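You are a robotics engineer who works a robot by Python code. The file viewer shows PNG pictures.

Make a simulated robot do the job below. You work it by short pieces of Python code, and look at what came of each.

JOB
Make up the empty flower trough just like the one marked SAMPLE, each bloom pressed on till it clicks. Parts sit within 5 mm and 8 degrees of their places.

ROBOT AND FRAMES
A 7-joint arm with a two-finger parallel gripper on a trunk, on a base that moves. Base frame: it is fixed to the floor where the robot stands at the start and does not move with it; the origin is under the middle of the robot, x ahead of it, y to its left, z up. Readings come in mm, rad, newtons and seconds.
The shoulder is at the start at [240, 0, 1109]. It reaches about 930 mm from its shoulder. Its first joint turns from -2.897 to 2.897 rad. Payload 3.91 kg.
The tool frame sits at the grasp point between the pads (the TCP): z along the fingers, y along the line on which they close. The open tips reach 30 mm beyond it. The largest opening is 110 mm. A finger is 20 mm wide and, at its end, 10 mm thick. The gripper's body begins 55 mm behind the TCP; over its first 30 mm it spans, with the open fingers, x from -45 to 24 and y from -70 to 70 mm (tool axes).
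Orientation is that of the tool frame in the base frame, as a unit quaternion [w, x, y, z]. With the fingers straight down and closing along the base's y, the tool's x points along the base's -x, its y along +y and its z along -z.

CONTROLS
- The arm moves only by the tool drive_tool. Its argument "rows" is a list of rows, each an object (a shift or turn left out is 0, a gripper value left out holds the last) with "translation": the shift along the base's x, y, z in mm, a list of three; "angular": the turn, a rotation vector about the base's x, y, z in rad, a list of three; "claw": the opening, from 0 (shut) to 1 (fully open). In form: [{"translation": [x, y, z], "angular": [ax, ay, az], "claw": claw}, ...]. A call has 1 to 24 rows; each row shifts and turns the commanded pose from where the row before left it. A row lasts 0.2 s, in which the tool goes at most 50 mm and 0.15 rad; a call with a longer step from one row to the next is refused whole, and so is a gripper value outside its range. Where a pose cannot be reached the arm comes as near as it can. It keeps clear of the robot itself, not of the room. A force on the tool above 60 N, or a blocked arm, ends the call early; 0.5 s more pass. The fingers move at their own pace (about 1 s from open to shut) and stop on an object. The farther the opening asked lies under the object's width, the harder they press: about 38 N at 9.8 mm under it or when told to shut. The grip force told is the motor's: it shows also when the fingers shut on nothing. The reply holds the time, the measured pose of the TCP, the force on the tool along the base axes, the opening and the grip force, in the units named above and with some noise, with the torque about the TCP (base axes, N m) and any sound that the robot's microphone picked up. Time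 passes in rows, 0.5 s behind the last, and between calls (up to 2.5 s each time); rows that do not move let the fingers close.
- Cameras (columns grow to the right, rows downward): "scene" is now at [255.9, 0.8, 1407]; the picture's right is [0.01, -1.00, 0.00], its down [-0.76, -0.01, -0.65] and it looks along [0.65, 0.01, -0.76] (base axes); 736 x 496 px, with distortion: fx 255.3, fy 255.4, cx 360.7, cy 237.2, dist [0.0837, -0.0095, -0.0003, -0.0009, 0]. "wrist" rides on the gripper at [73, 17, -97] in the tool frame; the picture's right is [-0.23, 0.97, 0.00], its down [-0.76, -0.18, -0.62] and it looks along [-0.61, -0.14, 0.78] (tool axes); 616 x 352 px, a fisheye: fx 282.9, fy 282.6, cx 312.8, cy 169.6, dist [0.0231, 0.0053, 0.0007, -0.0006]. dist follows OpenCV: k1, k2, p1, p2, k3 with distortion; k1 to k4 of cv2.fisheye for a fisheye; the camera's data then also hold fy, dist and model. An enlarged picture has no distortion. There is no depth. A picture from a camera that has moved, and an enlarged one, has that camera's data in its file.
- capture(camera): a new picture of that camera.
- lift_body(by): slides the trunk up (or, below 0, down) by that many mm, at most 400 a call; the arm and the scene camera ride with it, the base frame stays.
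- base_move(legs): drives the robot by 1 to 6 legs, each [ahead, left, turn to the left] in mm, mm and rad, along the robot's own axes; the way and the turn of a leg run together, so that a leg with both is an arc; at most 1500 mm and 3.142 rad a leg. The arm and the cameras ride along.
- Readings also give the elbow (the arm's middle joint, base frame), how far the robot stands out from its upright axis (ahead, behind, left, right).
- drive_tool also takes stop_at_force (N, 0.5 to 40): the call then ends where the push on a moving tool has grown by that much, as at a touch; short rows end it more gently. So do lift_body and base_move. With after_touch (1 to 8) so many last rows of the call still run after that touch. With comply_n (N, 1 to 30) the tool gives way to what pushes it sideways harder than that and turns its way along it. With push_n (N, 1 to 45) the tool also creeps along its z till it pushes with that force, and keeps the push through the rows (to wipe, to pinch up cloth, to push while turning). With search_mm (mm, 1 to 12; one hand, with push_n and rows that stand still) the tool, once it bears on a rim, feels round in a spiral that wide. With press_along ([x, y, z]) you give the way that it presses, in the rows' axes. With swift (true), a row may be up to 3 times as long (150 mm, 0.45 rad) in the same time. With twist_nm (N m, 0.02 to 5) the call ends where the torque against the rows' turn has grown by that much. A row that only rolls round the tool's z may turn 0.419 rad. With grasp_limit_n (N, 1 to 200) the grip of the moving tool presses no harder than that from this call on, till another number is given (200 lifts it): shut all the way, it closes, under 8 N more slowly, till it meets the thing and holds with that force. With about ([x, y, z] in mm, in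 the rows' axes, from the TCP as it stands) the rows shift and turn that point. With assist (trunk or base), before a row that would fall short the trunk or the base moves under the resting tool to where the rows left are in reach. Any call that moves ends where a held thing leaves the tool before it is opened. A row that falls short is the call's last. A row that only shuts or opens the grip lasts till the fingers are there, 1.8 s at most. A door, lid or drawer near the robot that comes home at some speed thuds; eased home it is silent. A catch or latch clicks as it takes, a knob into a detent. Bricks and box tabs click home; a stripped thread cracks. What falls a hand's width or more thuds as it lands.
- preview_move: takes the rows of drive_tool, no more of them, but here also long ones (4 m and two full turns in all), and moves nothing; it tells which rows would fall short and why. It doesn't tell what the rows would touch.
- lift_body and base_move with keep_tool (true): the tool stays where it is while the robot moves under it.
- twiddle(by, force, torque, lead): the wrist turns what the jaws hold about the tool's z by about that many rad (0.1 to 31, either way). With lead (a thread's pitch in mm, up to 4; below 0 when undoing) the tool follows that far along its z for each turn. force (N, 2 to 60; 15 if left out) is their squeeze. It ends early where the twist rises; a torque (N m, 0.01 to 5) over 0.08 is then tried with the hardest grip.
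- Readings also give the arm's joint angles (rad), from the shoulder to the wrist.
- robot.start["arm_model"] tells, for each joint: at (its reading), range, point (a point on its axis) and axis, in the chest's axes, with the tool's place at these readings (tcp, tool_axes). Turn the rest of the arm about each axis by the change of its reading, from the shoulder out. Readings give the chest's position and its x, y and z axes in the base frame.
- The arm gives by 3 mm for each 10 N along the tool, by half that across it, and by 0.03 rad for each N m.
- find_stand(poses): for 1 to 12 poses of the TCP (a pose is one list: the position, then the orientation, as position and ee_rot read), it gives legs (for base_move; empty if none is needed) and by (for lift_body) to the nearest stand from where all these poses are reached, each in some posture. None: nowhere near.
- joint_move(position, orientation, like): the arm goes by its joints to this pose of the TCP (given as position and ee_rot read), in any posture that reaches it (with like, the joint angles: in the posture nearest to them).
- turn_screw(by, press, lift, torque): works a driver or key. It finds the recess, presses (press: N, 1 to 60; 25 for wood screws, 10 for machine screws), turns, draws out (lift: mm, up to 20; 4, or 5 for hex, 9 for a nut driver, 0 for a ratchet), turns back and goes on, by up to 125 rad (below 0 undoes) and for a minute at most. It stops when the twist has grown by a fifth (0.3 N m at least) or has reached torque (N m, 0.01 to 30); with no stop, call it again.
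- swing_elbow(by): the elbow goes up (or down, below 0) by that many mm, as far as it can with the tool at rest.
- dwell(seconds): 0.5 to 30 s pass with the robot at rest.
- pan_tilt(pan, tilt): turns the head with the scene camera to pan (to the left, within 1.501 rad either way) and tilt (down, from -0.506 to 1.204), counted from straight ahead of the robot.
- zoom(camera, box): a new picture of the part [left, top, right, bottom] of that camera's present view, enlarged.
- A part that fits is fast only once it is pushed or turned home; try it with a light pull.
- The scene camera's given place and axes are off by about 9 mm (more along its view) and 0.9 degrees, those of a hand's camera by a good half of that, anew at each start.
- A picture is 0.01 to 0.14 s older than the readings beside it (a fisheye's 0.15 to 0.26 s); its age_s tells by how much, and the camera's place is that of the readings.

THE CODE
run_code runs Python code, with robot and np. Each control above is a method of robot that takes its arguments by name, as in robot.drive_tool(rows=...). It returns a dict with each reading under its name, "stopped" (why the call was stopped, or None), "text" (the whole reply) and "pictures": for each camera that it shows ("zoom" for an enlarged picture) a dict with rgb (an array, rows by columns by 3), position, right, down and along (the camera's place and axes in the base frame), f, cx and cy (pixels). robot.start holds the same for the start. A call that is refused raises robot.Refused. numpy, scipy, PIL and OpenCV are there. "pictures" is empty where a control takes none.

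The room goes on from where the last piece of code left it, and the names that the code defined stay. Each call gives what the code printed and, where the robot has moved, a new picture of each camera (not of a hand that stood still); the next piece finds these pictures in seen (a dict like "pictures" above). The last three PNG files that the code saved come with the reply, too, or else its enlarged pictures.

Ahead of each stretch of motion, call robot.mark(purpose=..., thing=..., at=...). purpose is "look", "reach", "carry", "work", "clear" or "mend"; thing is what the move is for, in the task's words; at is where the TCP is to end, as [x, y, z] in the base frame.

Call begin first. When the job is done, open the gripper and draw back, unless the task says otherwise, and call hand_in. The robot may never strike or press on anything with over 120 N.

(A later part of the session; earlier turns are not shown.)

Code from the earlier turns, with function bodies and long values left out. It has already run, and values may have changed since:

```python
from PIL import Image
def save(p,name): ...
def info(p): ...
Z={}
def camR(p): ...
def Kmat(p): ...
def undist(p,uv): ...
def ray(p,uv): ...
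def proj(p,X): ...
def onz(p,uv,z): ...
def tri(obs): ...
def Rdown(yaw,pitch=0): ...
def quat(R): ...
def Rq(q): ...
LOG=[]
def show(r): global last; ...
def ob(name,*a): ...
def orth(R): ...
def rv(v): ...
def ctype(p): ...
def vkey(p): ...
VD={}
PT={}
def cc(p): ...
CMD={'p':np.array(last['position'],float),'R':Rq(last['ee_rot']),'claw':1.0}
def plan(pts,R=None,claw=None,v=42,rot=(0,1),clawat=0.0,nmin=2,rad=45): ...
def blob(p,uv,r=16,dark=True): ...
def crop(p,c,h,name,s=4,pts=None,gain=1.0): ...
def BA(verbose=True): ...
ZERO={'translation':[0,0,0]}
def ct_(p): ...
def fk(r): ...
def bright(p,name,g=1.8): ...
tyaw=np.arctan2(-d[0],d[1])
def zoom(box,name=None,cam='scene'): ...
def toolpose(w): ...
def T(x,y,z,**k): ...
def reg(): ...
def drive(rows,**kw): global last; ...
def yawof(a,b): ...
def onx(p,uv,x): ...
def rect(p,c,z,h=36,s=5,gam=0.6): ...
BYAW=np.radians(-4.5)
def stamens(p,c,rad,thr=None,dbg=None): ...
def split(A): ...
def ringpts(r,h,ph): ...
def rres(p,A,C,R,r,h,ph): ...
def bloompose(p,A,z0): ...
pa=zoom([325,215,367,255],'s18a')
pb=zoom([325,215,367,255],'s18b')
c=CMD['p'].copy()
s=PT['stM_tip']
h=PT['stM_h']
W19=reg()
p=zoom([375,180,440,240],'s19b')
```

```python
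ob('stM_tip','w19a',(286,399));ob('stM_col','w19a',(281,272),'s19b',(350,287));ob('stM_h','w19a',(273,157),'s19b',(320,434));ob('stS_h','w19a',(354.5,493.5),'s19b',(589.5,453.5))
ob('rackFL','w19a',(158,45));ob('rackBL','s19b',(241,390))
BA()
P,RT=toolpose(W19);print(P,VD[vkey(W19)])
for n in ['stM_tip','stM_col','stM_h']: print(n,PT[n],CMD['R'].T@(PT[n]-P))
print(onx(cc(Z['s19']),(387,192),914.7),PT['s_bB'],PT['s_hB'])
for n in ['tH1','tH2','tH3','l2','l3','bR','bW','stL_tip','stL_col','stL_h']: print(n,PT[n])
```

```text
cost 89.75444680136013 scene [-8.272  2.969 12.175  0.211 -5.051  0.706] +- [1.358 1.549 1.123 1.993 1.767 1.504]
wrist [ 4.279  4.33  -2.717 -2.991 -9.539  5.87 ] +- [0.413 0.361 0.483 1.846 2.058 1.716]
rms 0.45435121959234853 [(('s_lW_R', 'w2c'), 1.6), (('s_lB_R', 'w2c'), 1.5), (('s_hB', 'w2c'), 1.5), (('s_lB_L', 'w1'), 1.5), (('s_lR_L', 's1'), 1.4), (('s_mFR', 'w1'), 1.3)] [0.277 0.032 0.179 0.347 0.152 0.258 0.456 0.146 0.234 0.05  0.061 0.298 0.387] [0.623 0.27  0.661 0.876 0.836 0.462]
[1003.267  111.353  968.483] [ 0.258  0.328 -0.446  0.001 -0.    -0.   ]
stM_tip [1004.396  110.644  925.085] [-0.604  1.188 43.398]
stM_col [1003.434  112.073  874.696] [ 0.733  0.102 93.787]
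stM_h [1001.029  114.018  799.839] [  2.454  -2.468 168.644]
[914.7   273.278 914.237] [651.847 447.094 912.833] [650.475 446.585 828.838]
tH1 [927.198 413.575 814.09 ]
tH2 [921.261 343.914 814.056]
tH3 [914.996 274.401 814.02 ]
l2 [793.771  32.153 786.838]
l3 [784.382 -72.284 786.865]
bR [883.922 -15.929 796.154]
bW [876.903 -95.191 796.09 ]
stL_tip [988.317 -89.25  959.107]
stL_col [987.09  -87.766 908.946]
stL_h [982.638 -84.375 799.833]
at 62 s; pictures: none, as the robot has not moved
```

```python
RT0=Rdown(tyaw-np.pi/2)
r=drive(plan([(1001.2,111.8,913.5)],RT0@rv([0,0.022,0]),v=22)+[T(0,0,0,claw=0.0)],grasp_limit_n=25)
W20=reg();p=zoom([250,50,380,200],'w20a',cam='wrist');bright(p,'a.png',1.6)
if 3<r['opening']<8:
    c=CMD['p'].copy();h=PT['tH1']
    robot.mark(purpose='carry',thing='medium stem',at=[float(h[0]),float(h[1]),918])
    r=drive(plan([(c[0],c[1]-1.8,1000),(985,310,1003),(h[0],h[1],1000),(h[0],h[1],977)],RT0,v=38,rad=[48,80,25],rot=(0.15,0.8))+[ZERO,ZERO])
```

```text
clock: 65.4
position: [1002.4, 111.0, 911.8]
ee_rot: [-0.005, 0.737, 0.676, 0.006]
wrist_force: [-0.7, -0.4, 0.7]
ft_torque: [0.0, 0.02, -0.02]
opening: 5.0
gripper_force: 23.6
joint angles: [0.967, 1.639, -1.628, 1.527, -1.487, 1.504, -0.93]
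elbow: [676.5, -53.7, 1135.9]
cmd [1001.2  111.8  913.5] err [ 1.2 -0.8 -1.7] rot err [-0.006 -0.     0.003]
tool from cam [1001.596  110.768  912.722] reading [1002.4, 111.0, 911.8] cmd [1001.2  111.8  913.5] fk [1002.368  111.907  912.84 ] rot [-0.004  0.     0.003]
clock: 68.5
position: [926.1, 413.1, 974.8]
ee_rot: [-0.001, 0.737, 0.676, 0.002]
wrist_force: [-0.7, 0.9, 0.2]
mean force: [-0.18, 0.13, 0.3]
ft_torque: [0.01, -0.02, 0.01]
opening: 5.2
gripper_force: 23.5
joint angles: [0.501, 1.773, -1.566, 1.726, -1.37, 1.539, -0.26]
elbow: [770.2, 85.0, 1182.8]
cmd [927.198 413.575 977.   ] err [-1.098 -0.475 -2.2  ] rot err [ 0.004 -0.002  0.003]
at 69 s; pictures: scene, wrist, a.png
```

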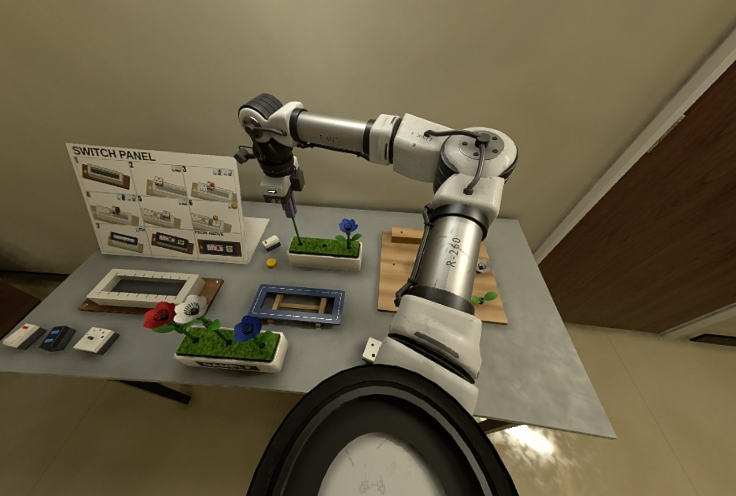

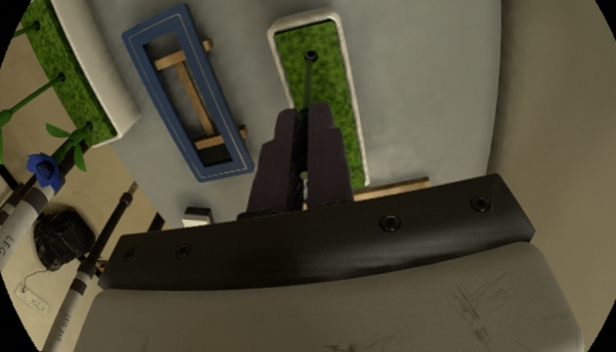

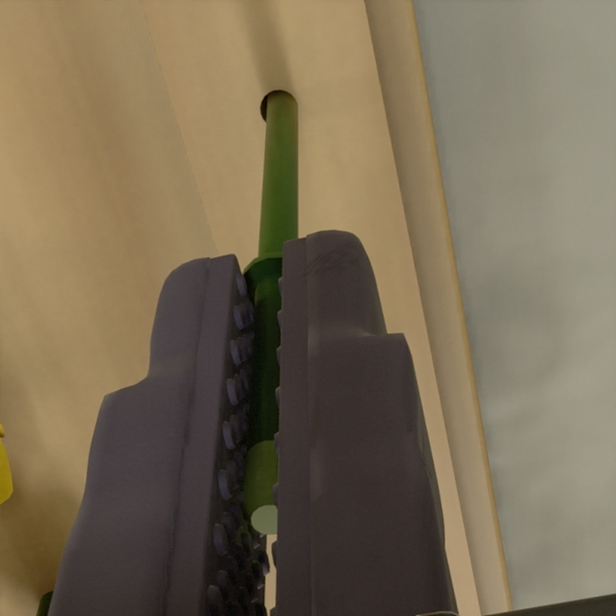

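```python
W21=reg()
p=zoom([270,25,350,105],'w21a',cam='wrist');bright(p,'a.png',1.8)
p=zoom([275,215,327,260],'s21');bright(p,'b.png',1.6)
```

```text
tool from cam [925.647 412.586 976.003] reading [926.1, 413.1, 974.8] cmd [927.198 413.575 977.   ] fk [926.082 413.269 976.118] rot [ 0.004 -0.002  0.003]
at 69 s; pictures: a.png, b.png
```

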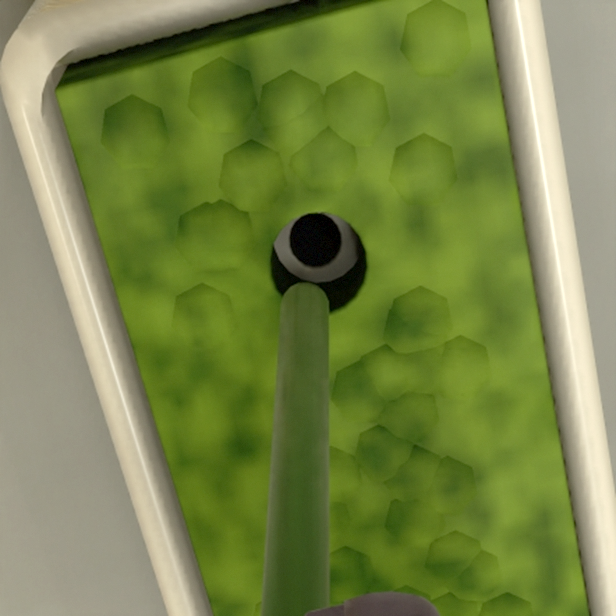

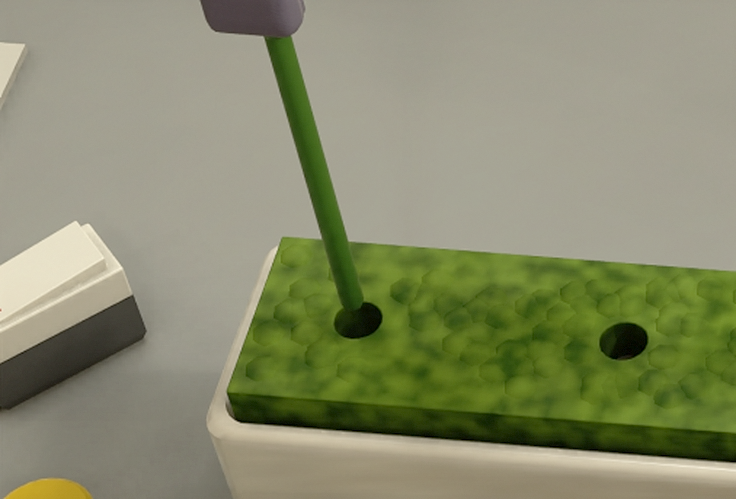

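```python
w=cc(Z['w21a']);s=cc(Z['s21']);P,RT=toolpose(W21)
e=tri([(w,(305,306)),(s,(351,297))]);mh=tri([(w,(319,262)),(s,(358,320))]);print('end',e,'moss hole',mh)
th=onz(w,(315.5,239.5),mh[0][2]-13);ee=onz(w,(305,306),e[0][2]);print('trough hole',th,'end',ee,'diff',th-ee,RT.T@(ee-P))
```

```text
end (array([925.928, 413.532, 839.938]), [0.27, 0.27]) moss hole (array([928.166, 414.526, 827.717]), [0.47, 0.47])
trough hole [927.15  414.406 814.717] end [925.787 413.773 839.938] diff [  1.364   0.634 -25.222] [  0.693  -0.197 136.068]
at 69 s; pictures: none, as the robot has not moved
```

```python
r=drive([T(0.7,0.4,-9),T(0,0,-7),T(0,0,-3.5)],stop_at_force=4)
W22=reg()
p=zoom([283,35,337,89],'w22a',cam='wrist');Image.fromarray((255*(p['rgb']/255.)**0.45).astype(np.uint8)).save('a.png')
```

```text
clock: 69.8
position: [928.9, 413.2, 956.5]
ee_rot: [-0.001, 0.737, 0.676, 0.002]
wrist_force: [-0.6, 0.0, 0.7]
ft_torque: [0.02, 0.01, 0.0]
opening: 5.2
gripper_force: 23.7
joint angles: [0.496, 1.749, -1.595, 1.728, -1.4, 1.515, -0.258]
elbow: [774.6, 84.2, 1173.7]
cmd [927.898 413.975 957.5  ] err [ 1.002 -0.775 -1.   ] rot err [ 0.004 -0.002  0.003]
tool from cam [927.401 413.49  956.663] reading [928.9, 413.2, 956.5] cmd [927.898 413.975 957.5  ] fk [927.917 413.752 956.693] rot [ 0.004 -0.004  0.003]
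at 70 s; pictures: scene, wrist, a.png
```

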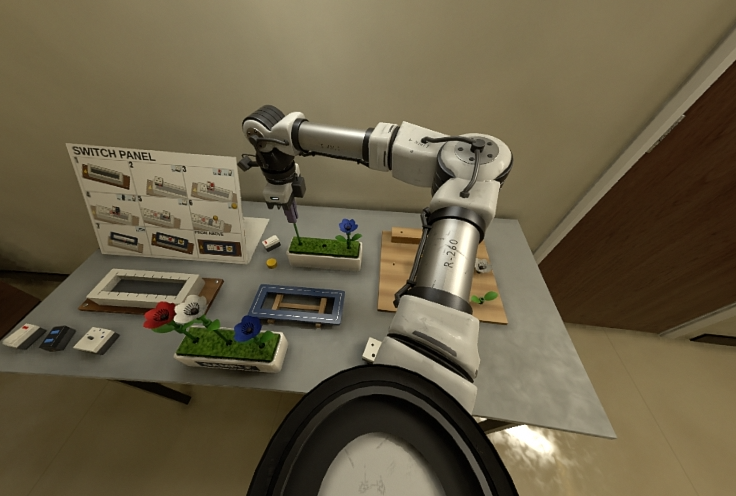

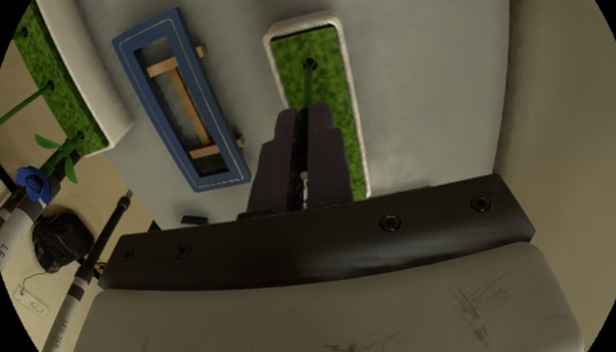

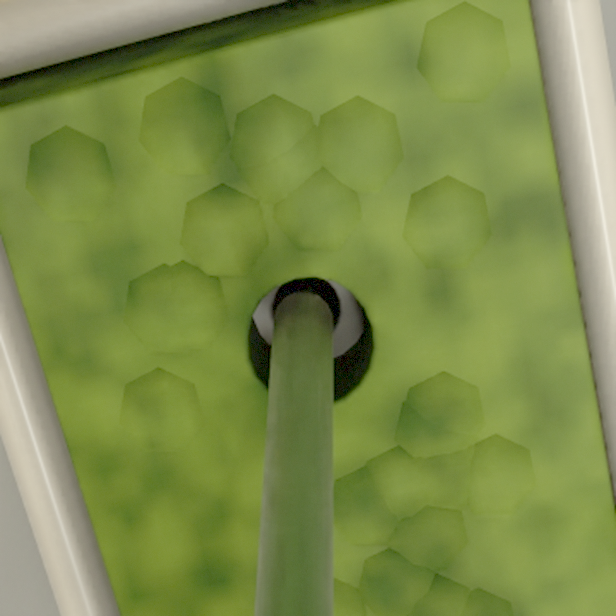

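```python
r=drive([T(0,0,-2),T(0,0,-2),T(0,0,-3),T(0,0,-4),T(0,0,-22),T(0,0,-3),T(0,0,-2),T(0,0,-2),T(0,0,-2),T(0,0,-2)],stop_at_force=5)
```

```text
clock: 73.1
position: [927.3, 412.6, 917.3]
ee_rot: [-0.001, 0.737, 0.676, 0.003]
wrist_force: [-1.1, 0.1, 1.6]
ft_torque: [-0.01, 0.02, 0.02]
opening: 5.2
gripper_force: 23.6
joint angles: [0.494, 1.703, -1.653, 1.742, -1.456, 1.463, -0.248]
elbow: [772.0, 87.7, 1155.9]
stopped in row 10: the force on the tool changed by as much as was asked; the commanded pose now lies on the row's line, as far along as the tool got
cmd [927.898 413.975 917.175] err [-0.598 -1.375  0.125] rot err [ 0.006 -0.003  0.003]
at 73 s; pictures: scene, wrist
```

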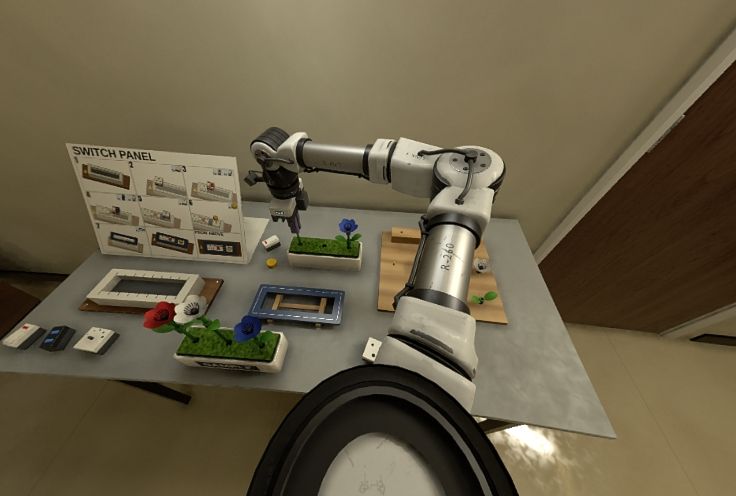

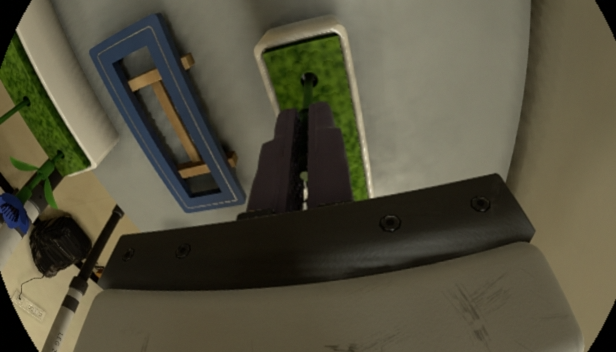

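```python
HOLE1=CMD['p'].copy()
robot.mark(purpose='clear',thing='medium stem',at=[928,414,917])
r=drive([T(0,0,0,claw=0.28)])
c=CMD['p'].copy();l=PT['l3']
robot.mark(purpose='reach',thing='leaf pair for the medium stem',at=[float(l[0]),float(l[1]),805])
rows=plan([(c[0],c[1],990),(870,230,985),(l[0]+0.3,l[1],885),(l[0]+0.3,l[1],830)],Rdown(yawof('l3L','l3R')-np.pi/2),v=45,rad=[28,80,45],rot=(0.12,0.9))
t=robot.preview_move(rows=rows+[T(0,0,-25)])['text'];print(t,len(rows))
if t.startswith('every'): r=drive(rows+[ZERO,ZERO])
```

```text
clock: 73.8
position: [927.3, 412.7, 917.3]
ee_rot: [0.0, 0.737, 0.676, 0.002]
wrist_force: [-0.6, -0.1, 0.0]
mean force: [0.33, 0.03, 0.26]
ft_torque: [0.01, 0.02, -0.01]
opening: 31.1
gripper_force: 0.1
joint angles: [0.494, 1.703, -1.653, 1.742, -1.456, 1.463, -0.246]
elbow: [772.0, 87.7, 1155.9]
cmd [927.898 413.975 917.175] err [-0.598 -1.275  0.125] rot err [ 0.003 -0.003  0.003]
every row is in reach 16
clock: 77.5
position: [784.5, -73.6, 828.8]
ee_rot: [0.0, 0.622, 0.783, -0.001]
wrist_force: [-0.1, 0.0, -1.2]
mean force: [0.09, 0.1, -0.52]
ft_torque: [-0.03, -0.01, 0.0]
opening: 31.1
gripper_force: 0.1
joint angles: [1.7, 1.536, -1.752, 1.967, -1.674, 1.417, -1.522]
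elbow: [431.9, -135.9, 1092.4]
cmd [784.682 -72.284 830.   ] err [-0.182 -1.316 -1.2  ] rot err [-0.002  0.001 -0.004]
at 78 s; pictures: scene, wrist
```

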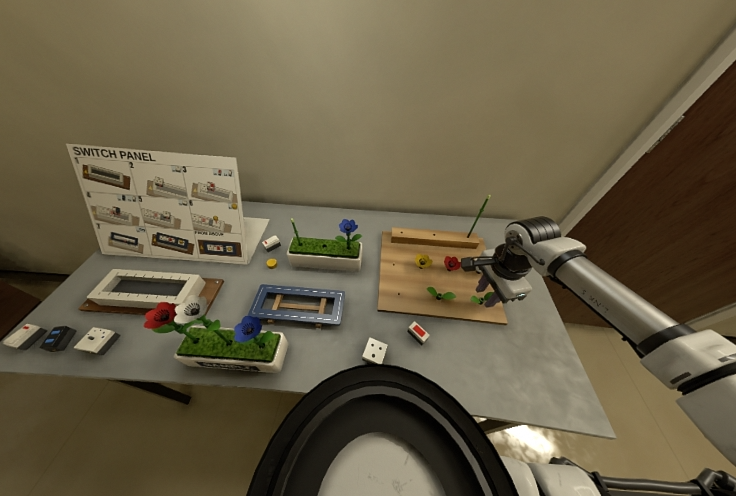

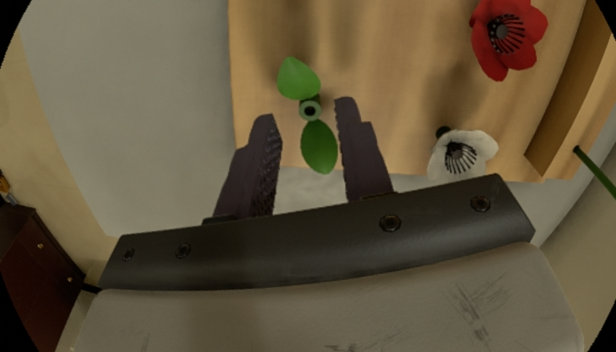

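```python
W23=reg()
p=zoom([230,30,390,190],'w23a',cam='wrist');bright(p,'a.png',1.5)
p=zoom([268,205,320,257],'s23');bright(p,'b.png',1.6)
p=zoom([425,55,535,165],'w23d',cam='wrist');save(p,'c.png')
```

```text
tool from cam [782.613 -73.44  829.145] reading [784.5, -73.6, 828.8] cmd [784.682 -72.284 830.   ] fk [784.349 -73.07  830.194] rot [-0.002  0.002 -0.001]
at 78 s; pictures: a.png, b.png, c.png
```

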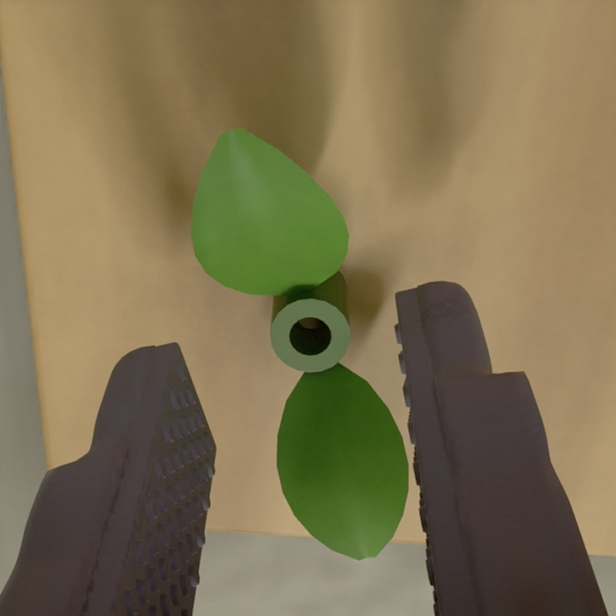

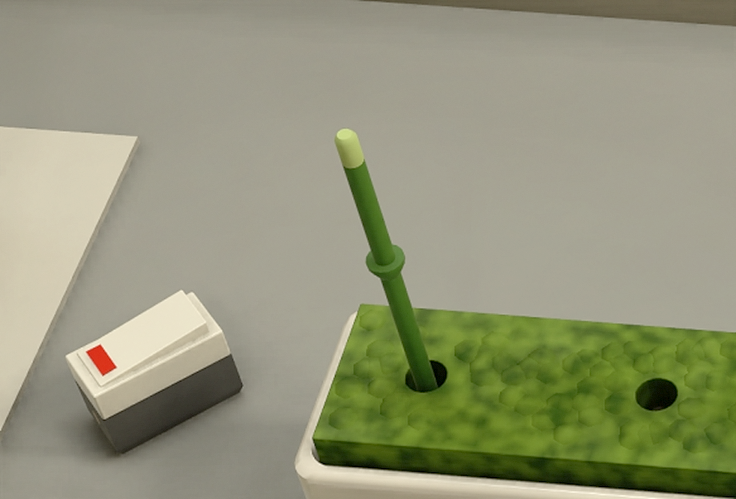

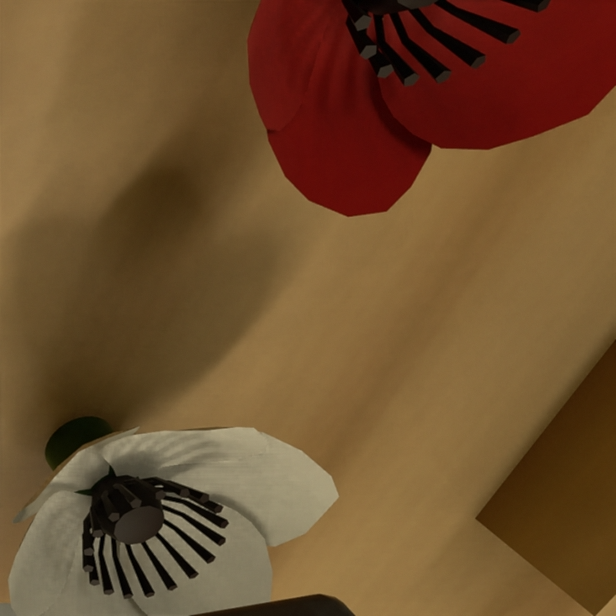

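```python
ob('l3','w23a',(310.5,335.5));ob('l3L','w23a',(234,129));ob('l3R','w23a',(368,558));ob('bW','w23d',(139,524))
BA()
P,RT=toolpose(W23);off=PT['l3']-P;print(P,off,[RT.T@(PT[n]-P) for n in ['l3','l3L','l3R']])
tipM=onz(cc(Z['s23']),(346,135),933.8);print('tipM',tipM)
if np.linalg.norm(off[:2])<3.5:
    c=CMD['p'].copy()
    r=drive(plan([(c[0]+off[0]-0.6,c[1]+off[1]-0.8,c[2]-24.5)],v=14)+[T(0,0,0,claw=0.0)],grasp_limit_n=20)
    if 10<r['opening']<15:
        c=CMD['p'].copy();RL=Rdown(np.radians(11.2)-np.pi/2);hv=tipM-RL@[7,13,48]
        robot.mark(purpose='carry',thing='leaf pair for the medium stem',at=[927.5,414,918])
        r=drive(plan([(c[0],c[1],855),(835,190,1000),(hv[0],hv[1],hv[2]+18),hv],RL,v=44,rad=[26,110,25],rot=(0.2,0.9))+[ZERO,ZERO])
```

```text
cost 93.02164645453844 scene [-8.292  2.772 11.628  0.034 -4.923  0.273] +- [1.323 1.514 0.992 1.973 1.719 1.382]
wrist [ 4.296  4.306 -2.734 -3.093 -9.442  5.465] +- [0.404 0.358 0.478 1.825 1.973 1.648]
rms 0.4521273125103568 [(('s_lW_R', 'w2c'), 1.7), (('s_lB_L', 'w1'), 1.5), (('s_hB', 'w2c'), 1.5), (('s_lB_R', 'w2c'), 1.4), (('s_mFR', 'w1'), 1.4), (('s_lR_L', 's1'), 1.4)] [0.257 0.007 0.207 0.312 0.143 0.24  0.485 0.16  0.239 0.077 0.044 0.299 0.409] [0.618 0.25  0.619 0.846 0.833 0.466]
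[782.639 -73.131 828.885] [  1.469   0.654 -41.694] [array([ 0.343,  1.687, 41.689]), array([37.241,  1.002, 28.102]), array([-37.458,   2.581,  29.791])]
tipM [924.528 415.515 933.8  ]
clock: 79.6
position: [785.8, -74.4, 806.5]
ee_rot: [0.0, 0.622, 0.783, -0.001]
wrist_force: [0.0, -0.3, 0.9]
ft_torque: [0.03, 0.01, 0.0]
opening: 11.8
gripper_force: 17.5
joint angles: [1.689, 1.501, -1.785, 1.946, -1.716, 1.4, -1.524]
elbow: [440.7, -139.7, 1080.7]
cmd [785.551 -72.43  805.5  ] err [ 0.249 -1.97   1.   ] rot err [-0.002  0.001 -0.004]
clock: 83.3
position: [912.1, 405.4, 982.6]
ee_rot: [0.001, 0.634, 0.773, 0.001]
wrist_force: [-0.1, -0.2, 0.4]
mean force: [0.06, 0.51, -0.23]
ft_torque: [-0.01, 0.0, 0.01]
opening: 11.8
gripper_force: 17.5
joint angles: [0.536, 1.792, -1.555, 1.784, -1.353, 1.539, -0.524]
elbow: [763.0, 75.5, 1189.6]
cmd [913.136 406.123 981.8  ] err [-1.036 -0.723  0.8  ] rot err [ 0.    -0.003  0.001]
at 83 s; pictures: scene, wrist
```

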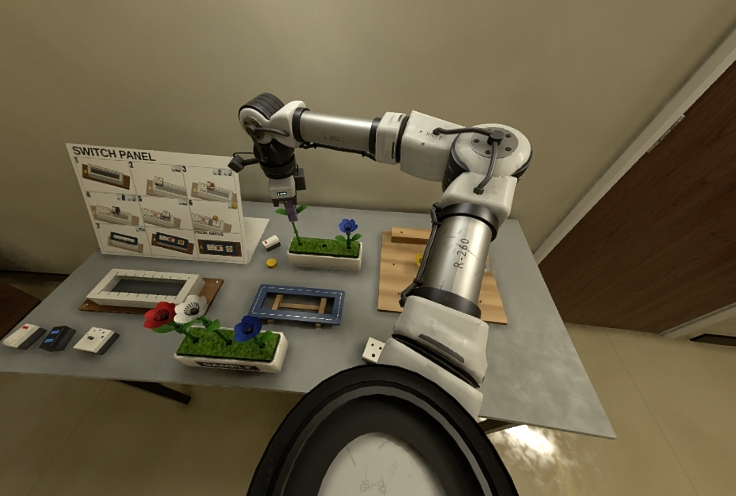

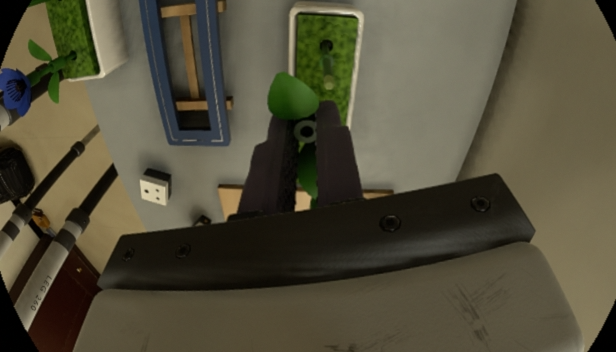

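```python
W24=reg()
p=zoom([245,40,395,190],'w24a',cam='wrist');bright(p,'a.png',1.8)
p=zoom([268,200,320,252],'s24');bright(p,'b.png',1.6)
```

```text
tool from cam [910.634 405.697 981.36 ] reading [912.1, 405.4, 982.6] cmd [913.136 406.123 981.8  ] fk [911.317 404.336 981.331] rot [-0.001 -0.002  0.003]
at 83 s; pictures: a.png, b.png
```

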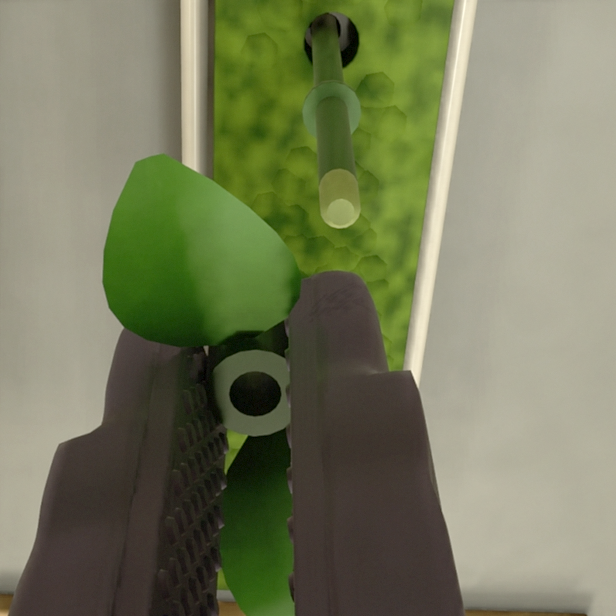

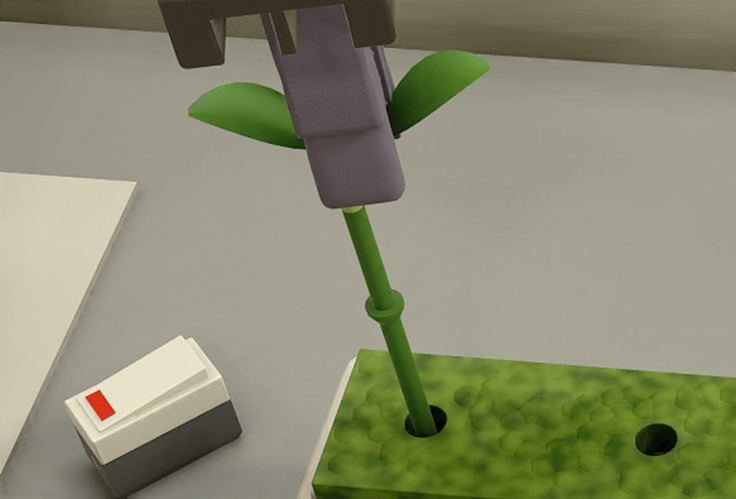

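```python
w=cc(Z['w24a']);P,RT=toolpose(W24)
tip,e=tri([(w,(340,212.5)),(cc(Z['s23']),(346,135))]);print('tip',tip,e,RT.T@(tip-P))
col,e=tri([(w,(332,113)),(cc(Z['s23']),(385,258))]);print('col',col,e,RT.T@(col-P))
tt=RT.T@(onz(w,(340,212.5),tip[2])-P);mv=RT@(tt-[0.2,0.3,35.5]);print(tt,'move',mv)
f0=fk(last)[0];print('fk-cmd',f0-CMD['p'])
d=mv+(f0-CMD['p'])-[0,-0.2,-0.5];d[:2]+=[-0.2,0.4];print('cmd move',d)
r=drive([T(d[0]*.68,d[1]*.68,(d[2]+2.5)*.4),T(d[0]*.26,d[1]*.26,(d[2]+2.5)*.35),T(d[0]*.06,d[1]*.06,(d[2]+2.5)*.25)],stop_at_force=4)
W25=reg();P2,_=toolpose(W25);print('left by fk',f0+mv-fk(last)[0],'by cam',P+mv-P2)
p=zoom([245,20,395,170],'w25a',cam='wrist');bright(p,'a.png',1.8)
p=zoom([268,200,320,252],'s25');bright(p,'b.png',1.6)
```

```text
tip [924.474 417.061 932.338] [1.62, 1.62] [ 8.482 15.701 49.045]
col [925.054 416.313 882.932] [1.4, 1.4] [ 7.699 16.016 98.453]
[10.034 14.981 49.041] move [ 12.49   12.52  -13.523]
fk-cmd [-1.819 -1.787 -0.469]
cmd move [ 10.471  11.333 -13.492]
clock: 84.5
position: [922.1, 417.2, 971.7]
ee_rot: [0.0, 0.634, 0.773, 0.0]
wrist_force: [0.1, -0.3, -0.2]
ft_torque: [-0.02, 0.0, -0.02]
opening: 11.7
gripper_force: 17.4
joint angles: [0.492, 1.777, -1.578, 1.731, -1.37, 1.531, -0.534]
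elbow: [771.4, 90.1, 1183.2]
cmd [923.606 417.456 970.808] err [-1.506 -0.256  0.892] rot err [ 0.    -0.     0.001]
tool from cam [922.807 415.147 971.225] reading [922.1, 417.2, 971.7] cmd [923.606 417.456 970.808] fk [922.875 415.97  971.698] rot [-0.    -0.     0.004]
left by fk [ 0.931  0.886 -3.89 ] by cam [ 0.316  3.071 -3.387]
at 84 s; pictures: scene, wrist, a.png, b.png
```

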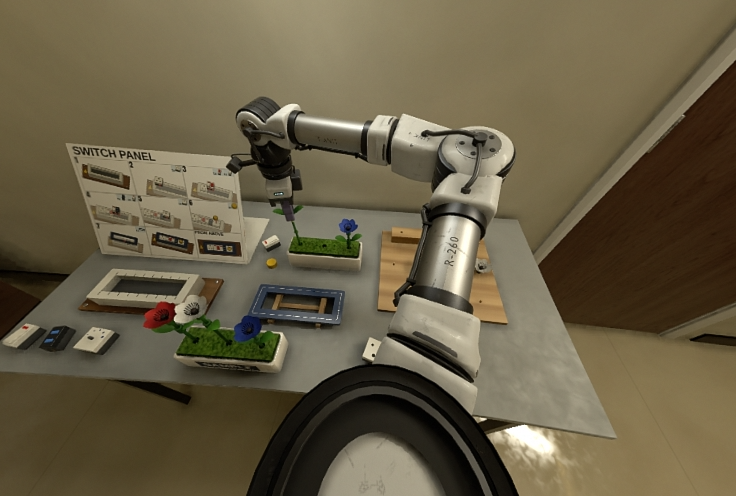

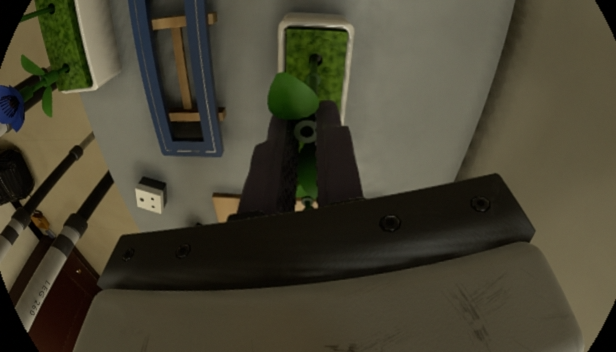

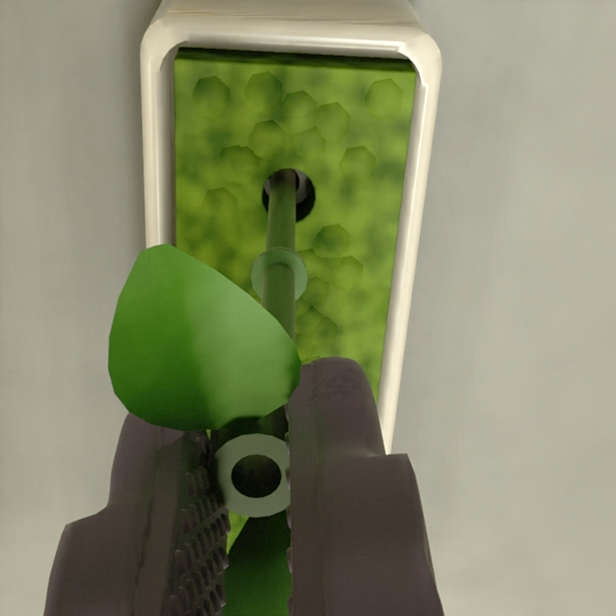

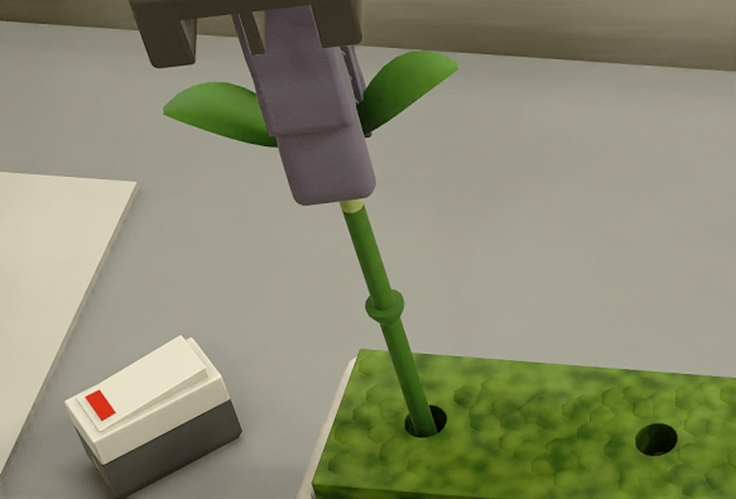

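```python
qa=ct_(Z['w24a']);qb=ct_(Z['w25a']);dz=9.9
for zt in (47.7,49):
    t=onz(qa,(340,212.5),zt);ca=onz(qa,(332,113),zt+50.2);cb=onz(qb,(279,275),zt+50.2-dz);ha=onz(qa,(331,41),zt+105.7);hb=onz(qb,(289,195),zt+105.7-dz)
    print(zt,t,ca,cb,'tip now',t+cb-ca,t+hb-ha)
print(tri([(cc(Z['w25a']),(279,275)),(cc(Z['s23']),(385,258))]))
```

```text
47.7 [10.571 15.033 47.7  ] [ 9.189 15.441 97.9  ] [ 1.852  3.681 88.   ] tip now [ 3.234  3.273 37.8  ] [ 2.393  3.397 37.8  ]
49 [10.051 14.983 49.   ] [ 8.791 15.406 99.2  ] [ 1.383  3.563 89.3  ] tip now [ 2.643  3.14  39.1  ] [ 1.817  3.285 39.1  ]
(array([926.57 , 416.365, 881.707]), [0.86, 0.86])
at 84 s; pictures: none, as the robot has not moved
```

```python
W25=reg()
p=zoom([245,20,395,170],'w25a',cam='wrist');bright(p,'a.png',1.8)
p=zoom([268,200,320,252],'s25');bright(p,'b.png',1.6)
```

```text
tool from cam [922.807 415.147 971.225] reading [922.1, 417.2, 971.7] cmd [923.606 417.456 970.808] fk [922.875 415.97  971.698] rot [-0.    -0.     0.004]
at 84 s; pictures: a.png, b.png
```

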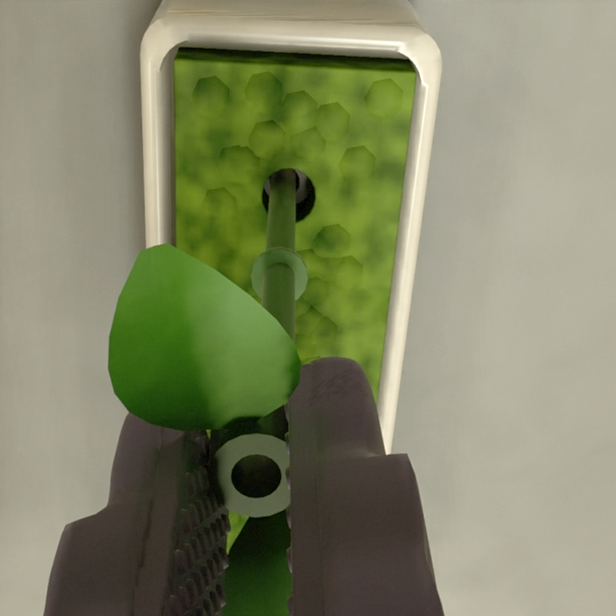

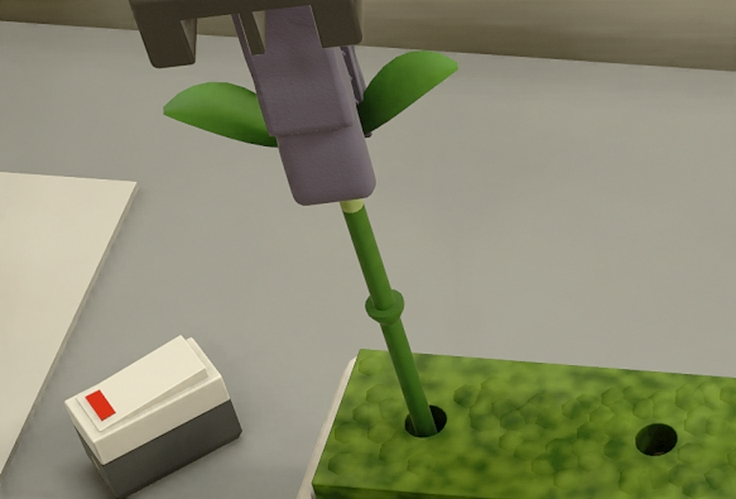

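```python
s=cc(Z['s25'])
for l in LOG[-2:]:
    Pf,Rf=fk(l);print(Pf,proj(s,[Pf+Rf@np.array(x) for x in [(37.2,-0.5,4),(-36.5,0.8,4),(0,-14,30)]]).ravel())
def tooly(p,uv,Pf,Rf,y):
    o,d=ray(p,uv);o=Rf.T@(o-Pf);d=Rf.T@d;return o+d*(y-o[1])/d[1]
Pf,Rf=fk(last)
L=tooly(s,(163,110),Pf,Rf,-0.5);R_=tooly(s,(458,66),Pf,Rf,0.8);print(L,R_,(L+R_)/2)
for y in (0,1,2,3): print(y,tooly(cc(Z['s23']),(346,135),Pf,Rf,y))
```

```text
[911.317 404.336 981.331] [190.774 115.606 491.626  73.024 366.032 207.1  ]
[922.875 415.97  971.698] [165.044 111.019 459.155  69.865 336.71  200.671]
[37.595 -0.5    3.574] [-36.438   0.8     2.649] [0.578 0.15  3.112]
0 [-1.014  0.    36.486]
1 [-0.83   1.    37.448]
2 [-0.646  2.    38.41 ]
3 [-0.462  3.    39.372]
at 84 s; pictures: none, as the robot has not moved
```

```python
r=drive([T(0.3,-1.3,-1),T(0,0,-1.5),T(0,0,-1.5),T(0,0,-2),T(0,0,-3),T(1.5,-1.0,-4),T(1.5,-1.0,-4),T(0,0,-29),T(0,0,-3),T(0,0,-2),T(0,0,-1.5),T(0,0,-1.5),T(0,0,-1.5),T(0,0,-1.5)],stop_at_force=4)
```

```text
clock: 89.1
position: [926.3, 413.2, 915.8]
ee_rot: [0.001, 0.634, 0.773, 0.001]
wrist_force: [0.1, 0.3, 1.4]
ft_torque: [-0.04, -0.03, -0.01]
opening: 11.7
gripper_force: 17.9
joint angles: [0.492, 1.71, -1.66, 1.74, -1.45, 1.461, -0.534]
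elbow: [777.6, 86.2, 1159.2]
stopped in row 14: the force on the tool changed by as much as was asked; the commanded pose now lies on the row's line, as far along as the tool got
cmd [926.906 414.156 916.612] err [-0.606 -0.956 -0.812] rot err [ 0.    -0.003  0.001]
at 89 s; pictures: scene, wrist
```

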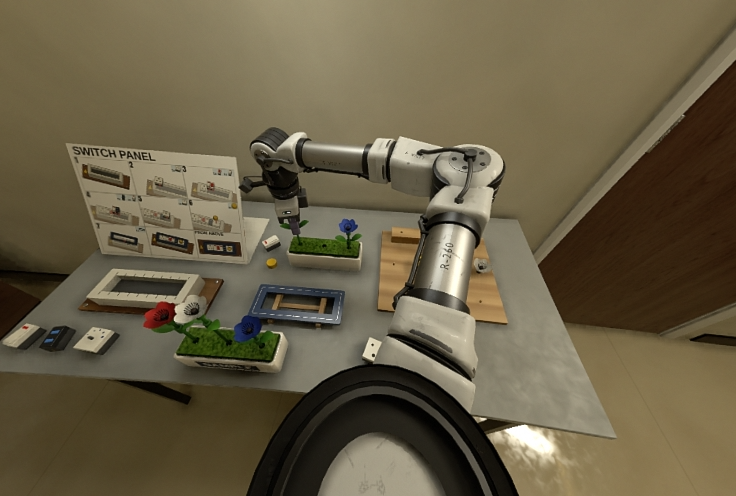

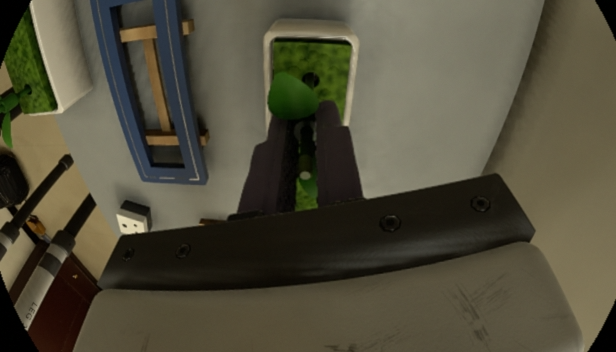

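```python
robot.mark(purpose='clear',thing='leaf pair for the medium stem',at=[927,414,917])
r=drive([T(0,0,0,claw=0.26)])
c=CMD['p'].copy();l=PT['bR']
robot.mark(purpose='reach',thing='red bloom',at=[float(l[0]),float(l[1]),820])
r=drive(plan([(c[0],c[1],990),(908,220,985),(l[0],l[1],900),(l[0],l[1],850)],Rdown(BYAW-np.pi/2),claw=0.58,v=44,rad=[28,70,40],rot=(0.15,0.85))+[ZERO,ZERO])
```

```text
clock: 89.6
position: [926.3, 413.2, 915.7]
ee_rot: [0.001, 0.634, 0.773, 0.001]
wrist_force: [0.2, 0.0, 0.8]
mean force: [0.09, 0.1, 0.45]
ft_torque: [0.02, 0.02, 0.0]
opening: 28.7
gripper_force: 0.1
joint angles: [0.492, 1.71, -1.66, 1.742, -1.45, 1.461, -0.532]
elbow: [777.6, 86.2, 1159.2]
cmd [926.906 414.156 916.612] err [-0.606 -0.956 -0.912] rot err [ 0.    -0.003  0.001]
clock: 93.1
position: [884.7, -17.1, 849.6]
ee_rot: [0.001, 0.735, 0.678, 0.0]
wrist_force: [0.4, 0.3, 0.8]
mean force: [0.15, 0.03, -0.45]
ft_torque: [-0.01, 0.0, -0.03]
opening: 63.9
gripper_force: 0.1
joint angles: [1.389, 1.597, -1.733, 1.796, -1.585, 1.405, -1.086]
elbow: [544.5, -125.6, 1118.0]
cmd [883.922 -16.153 850.   ] err [ 0.778 -0.947 -0.4  ] rot err [-0.001 -0.001 -0.002]
at 93 s; pictures: scene, wrist
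```

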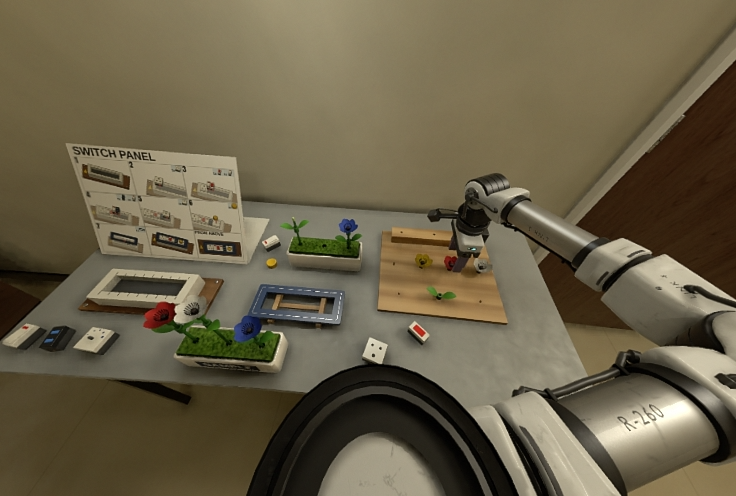

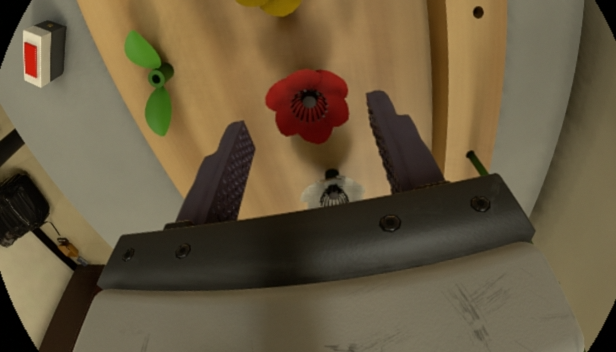

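```python
W26=reg()
p=zoom([230,30,390,190],'w26a',cam='wrist');bright(p,'a.png',1.5)
p=zoom([268,205,320,257],'s26');bright(p,'b.png',1.6)
P,RT=toolpose(W26);print(RT.T@(PT['bR']-P),proj(cc(Z['w26a']),PT['bR']))
```

```text
tool from cam [883.924 -16.588 850.834] reading [884.7, -17.1, 849.6] cmd [883.922 -16.153 850.   ] fk [883.93  -17.576 850.148] rot [-0.004 -0.001 -0.   ]
[ 0.628 -0.127 54.435] [[300.906 302.074]]
at 93 s; pictures: a.png, b.png
```

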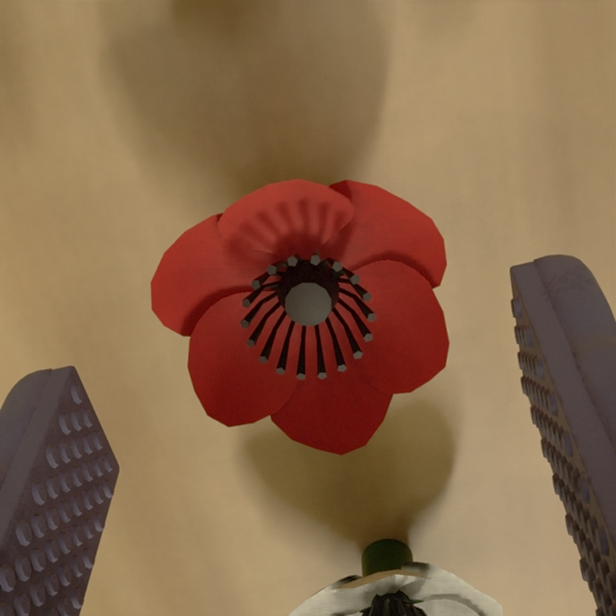

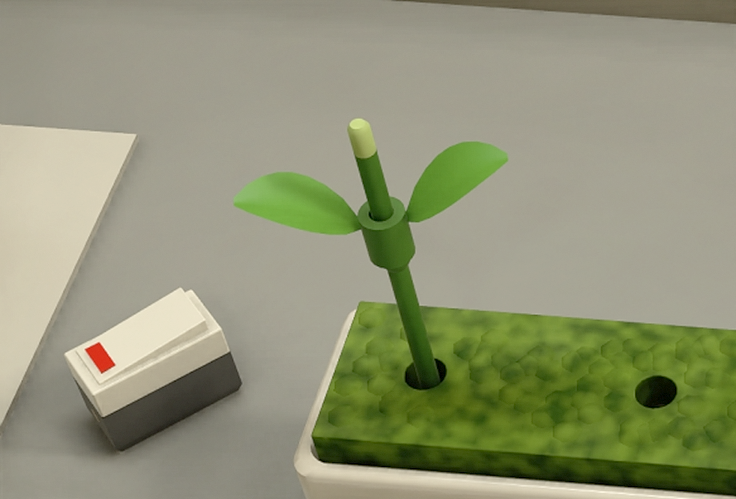

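```python
A26=stamens(Z['w26a'],(308,303),90);print(len(A26));C,ax=bloompose(Z['w26a'],A26,52.5)
off=CMD['R']@onz(ct_(Z['w26a']),(308,303.5),52.5);lag=fk(last)[0]-CMD['p'];print(off,lag)
tipM=onz(cc(Z['s26']),(359,124.5),933.5);print('tipM',tipM)
if np.linalg.norm(off[:2])<3.5:
    c=CMD['p'].copy()
    r=drive(plan([(c[0]+off[0]+0.6*lag[0],c[1]+off[1]+0.6*lag[1],c[2]-30.5)],v=15)+[T(0,0,0,claw=0.0)],grasp_limit_n=14)
    if 45<r['opening']<52:
        c=CMD['p'].copy();hv=tipM-CMD['R']@[16,0,58]
        robot.mark(purpose='carry',thing='red bloom',at=[927.5,414,971])
        r=drive(plan([(c[0],c[1],880),(903,190,1015),(hv[0],hv[1],hv[2]+16),hv],v=42,rad=[32,100,25])+[ZERO,ZERO,ZERO],grasp_limit_n=25)
```

```text
13
centre [ 0.251  1.067 54.004] axis [0.006 0.004 1.   ] phase 0.49636152363741076 cost 1.4754529699169774 at z0 [ 0.951  1.267 52.5  ]
[  1.306   0.859 -52.5  ] [ 0.008 -1.422  0.148]
tipM [927.7   412.488 933.5  ]
clock: 96.1
position: [886.2, -17.6, 820.2]
ee_rot: [0.001, 0.735, 0.678, -0.002]
wrist_force: [1.9, -0.1, 0.2]
ft_torque: [0.01, 0.01, 0.01]
opening: 48.8
gripper_force: 11.3
joint angles: [1.377, 1.56, -1.78, 1.775, -1.627, 1.368, -1.087]
elbow: [547.0, -124.6, 1098.6]
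cmd [885.233 -16.148 819.5  ] err [ 0.967 -1.452  0.7  ] rot err [-0.004  0.002 -0.002]
clock: 99.8
position: [925.3, 395.6, 991.6]
ee_rot: [0.0, 0.735, 0.678, -0.001]
wrist_force: [0.1, -0.3, 1.0]
mean force: [0.12, 0.18, 0.26]
ft_torque: [-0.01, 0.03, 0.04]
opening: 48.5
gripper_force: 22.5
joint angles: [0.539, 1.841, -1.581, 1.737, -1.306, 1.518, -0.302]
elbow: [759.9, 72.7, 1206.8]
cmd [926.445 396.538 991.5  ] err [-1.145 -0.938  0.1  ] rot err [-0.001  0.001 -0.002]
at 100 s; pictures: scene, wrist
```

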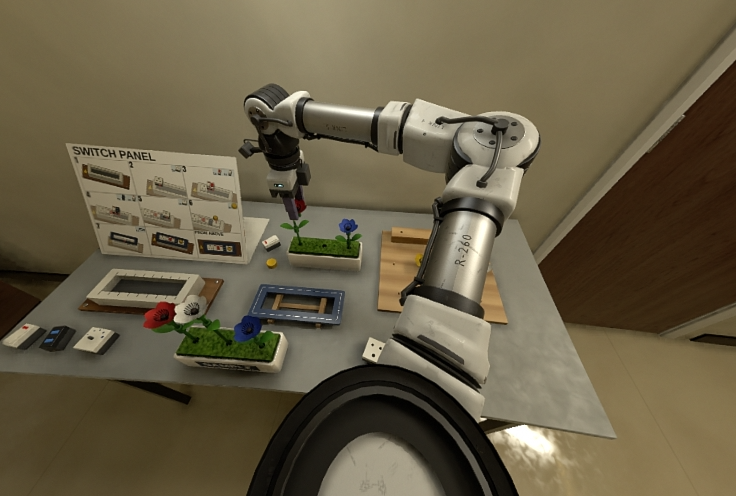

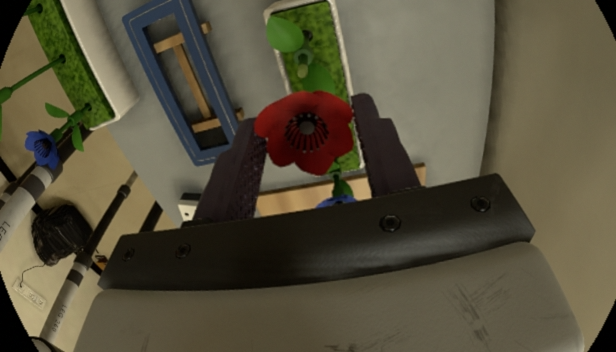

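```python
W27=reg()
p=zoom([230,30,390,190],'w27a',cam='wrist');bright(p,'a.png',1.7)
p=zoom([268,195,320,252],'s27');bright(p,'b.png',1.6)
```

```text
tool from cam [926.046 396.766 990.958] reading [925.3, 395.6, 991.6] cmd [926.445 396.538 991.5  ] fk [925.234 396.312 991.019] rot [-0.004  0.    -0.002]
at 100 s; pictures: a.png, b.png
```

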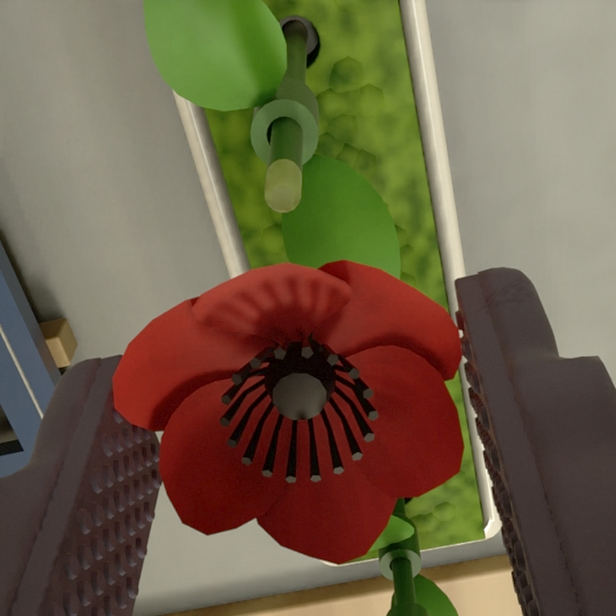

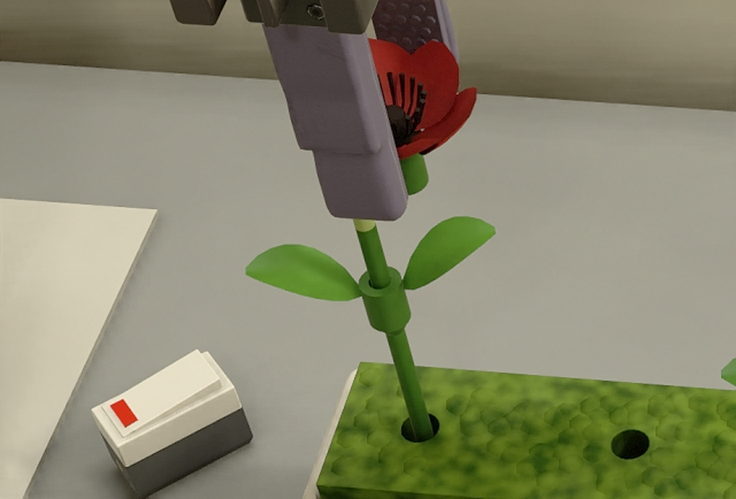

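```python
A27=stamens(Z['w27a'],(299,396),110);print(len(A27));C,ax=bloompose(Z['w27a'],A27,22)
w=cc(Z['w27a']);s=cc(Z['s27']);P,RT=toolpose(W27)
tip,e=tri([(w,(283,198)),(cc(Z['s26']),(359,124.5))]);print('tip',tip,e,RT.T@(tip-P))
sl,e=tri([(w,(284.5,132)),(s,(380,280))]);print('sleeve',sl,e,RT.T@(sl-P))
tt=RT.T@(onz(w,(283,198),tip[2])-P);sock=C+ax*27;mv=RT@(tt-sock);print(tt,sock,'move',mv,'lag',fk(last)[0]-CMD['p'])
a=np.linspace(0,2*np.pi,24);ring=sock+np.c_[6.5*np.cos(a),6.5*np.sin(a),0*a]
crop(Z['s27'],(400,160),70,'b.png',5,proj(s,np.vstack([ring,C])@RT.T+P),1.8)
crop(Z['w27a'],(283,170),60,'a.png',5,[(283,198),(284.5,132)],1.8)
```

```text
13
centre [ 0.448  0.281 23.016] axis [-0.001  0.017  1.   ] phase 0.25393631022173224 cost 2.1348541531664607 at z0 [ 1.006  0.49  22.   ]
tip [928.622 413.248 932.295] [0.39, 0.39] [16.845  1.228 58.604]
sleeve [928.184 413.986 898.812] [0.55, 0.55] [17.665  0.727 92.085]
[17.177  1.011 58.603] [ 0.417  0.727 50.012] move [ 1.636 16.651 -8.65 ] lag [-1.211 -0.226 -0.481]
at 100 s; pictures: b.png, a.png
```

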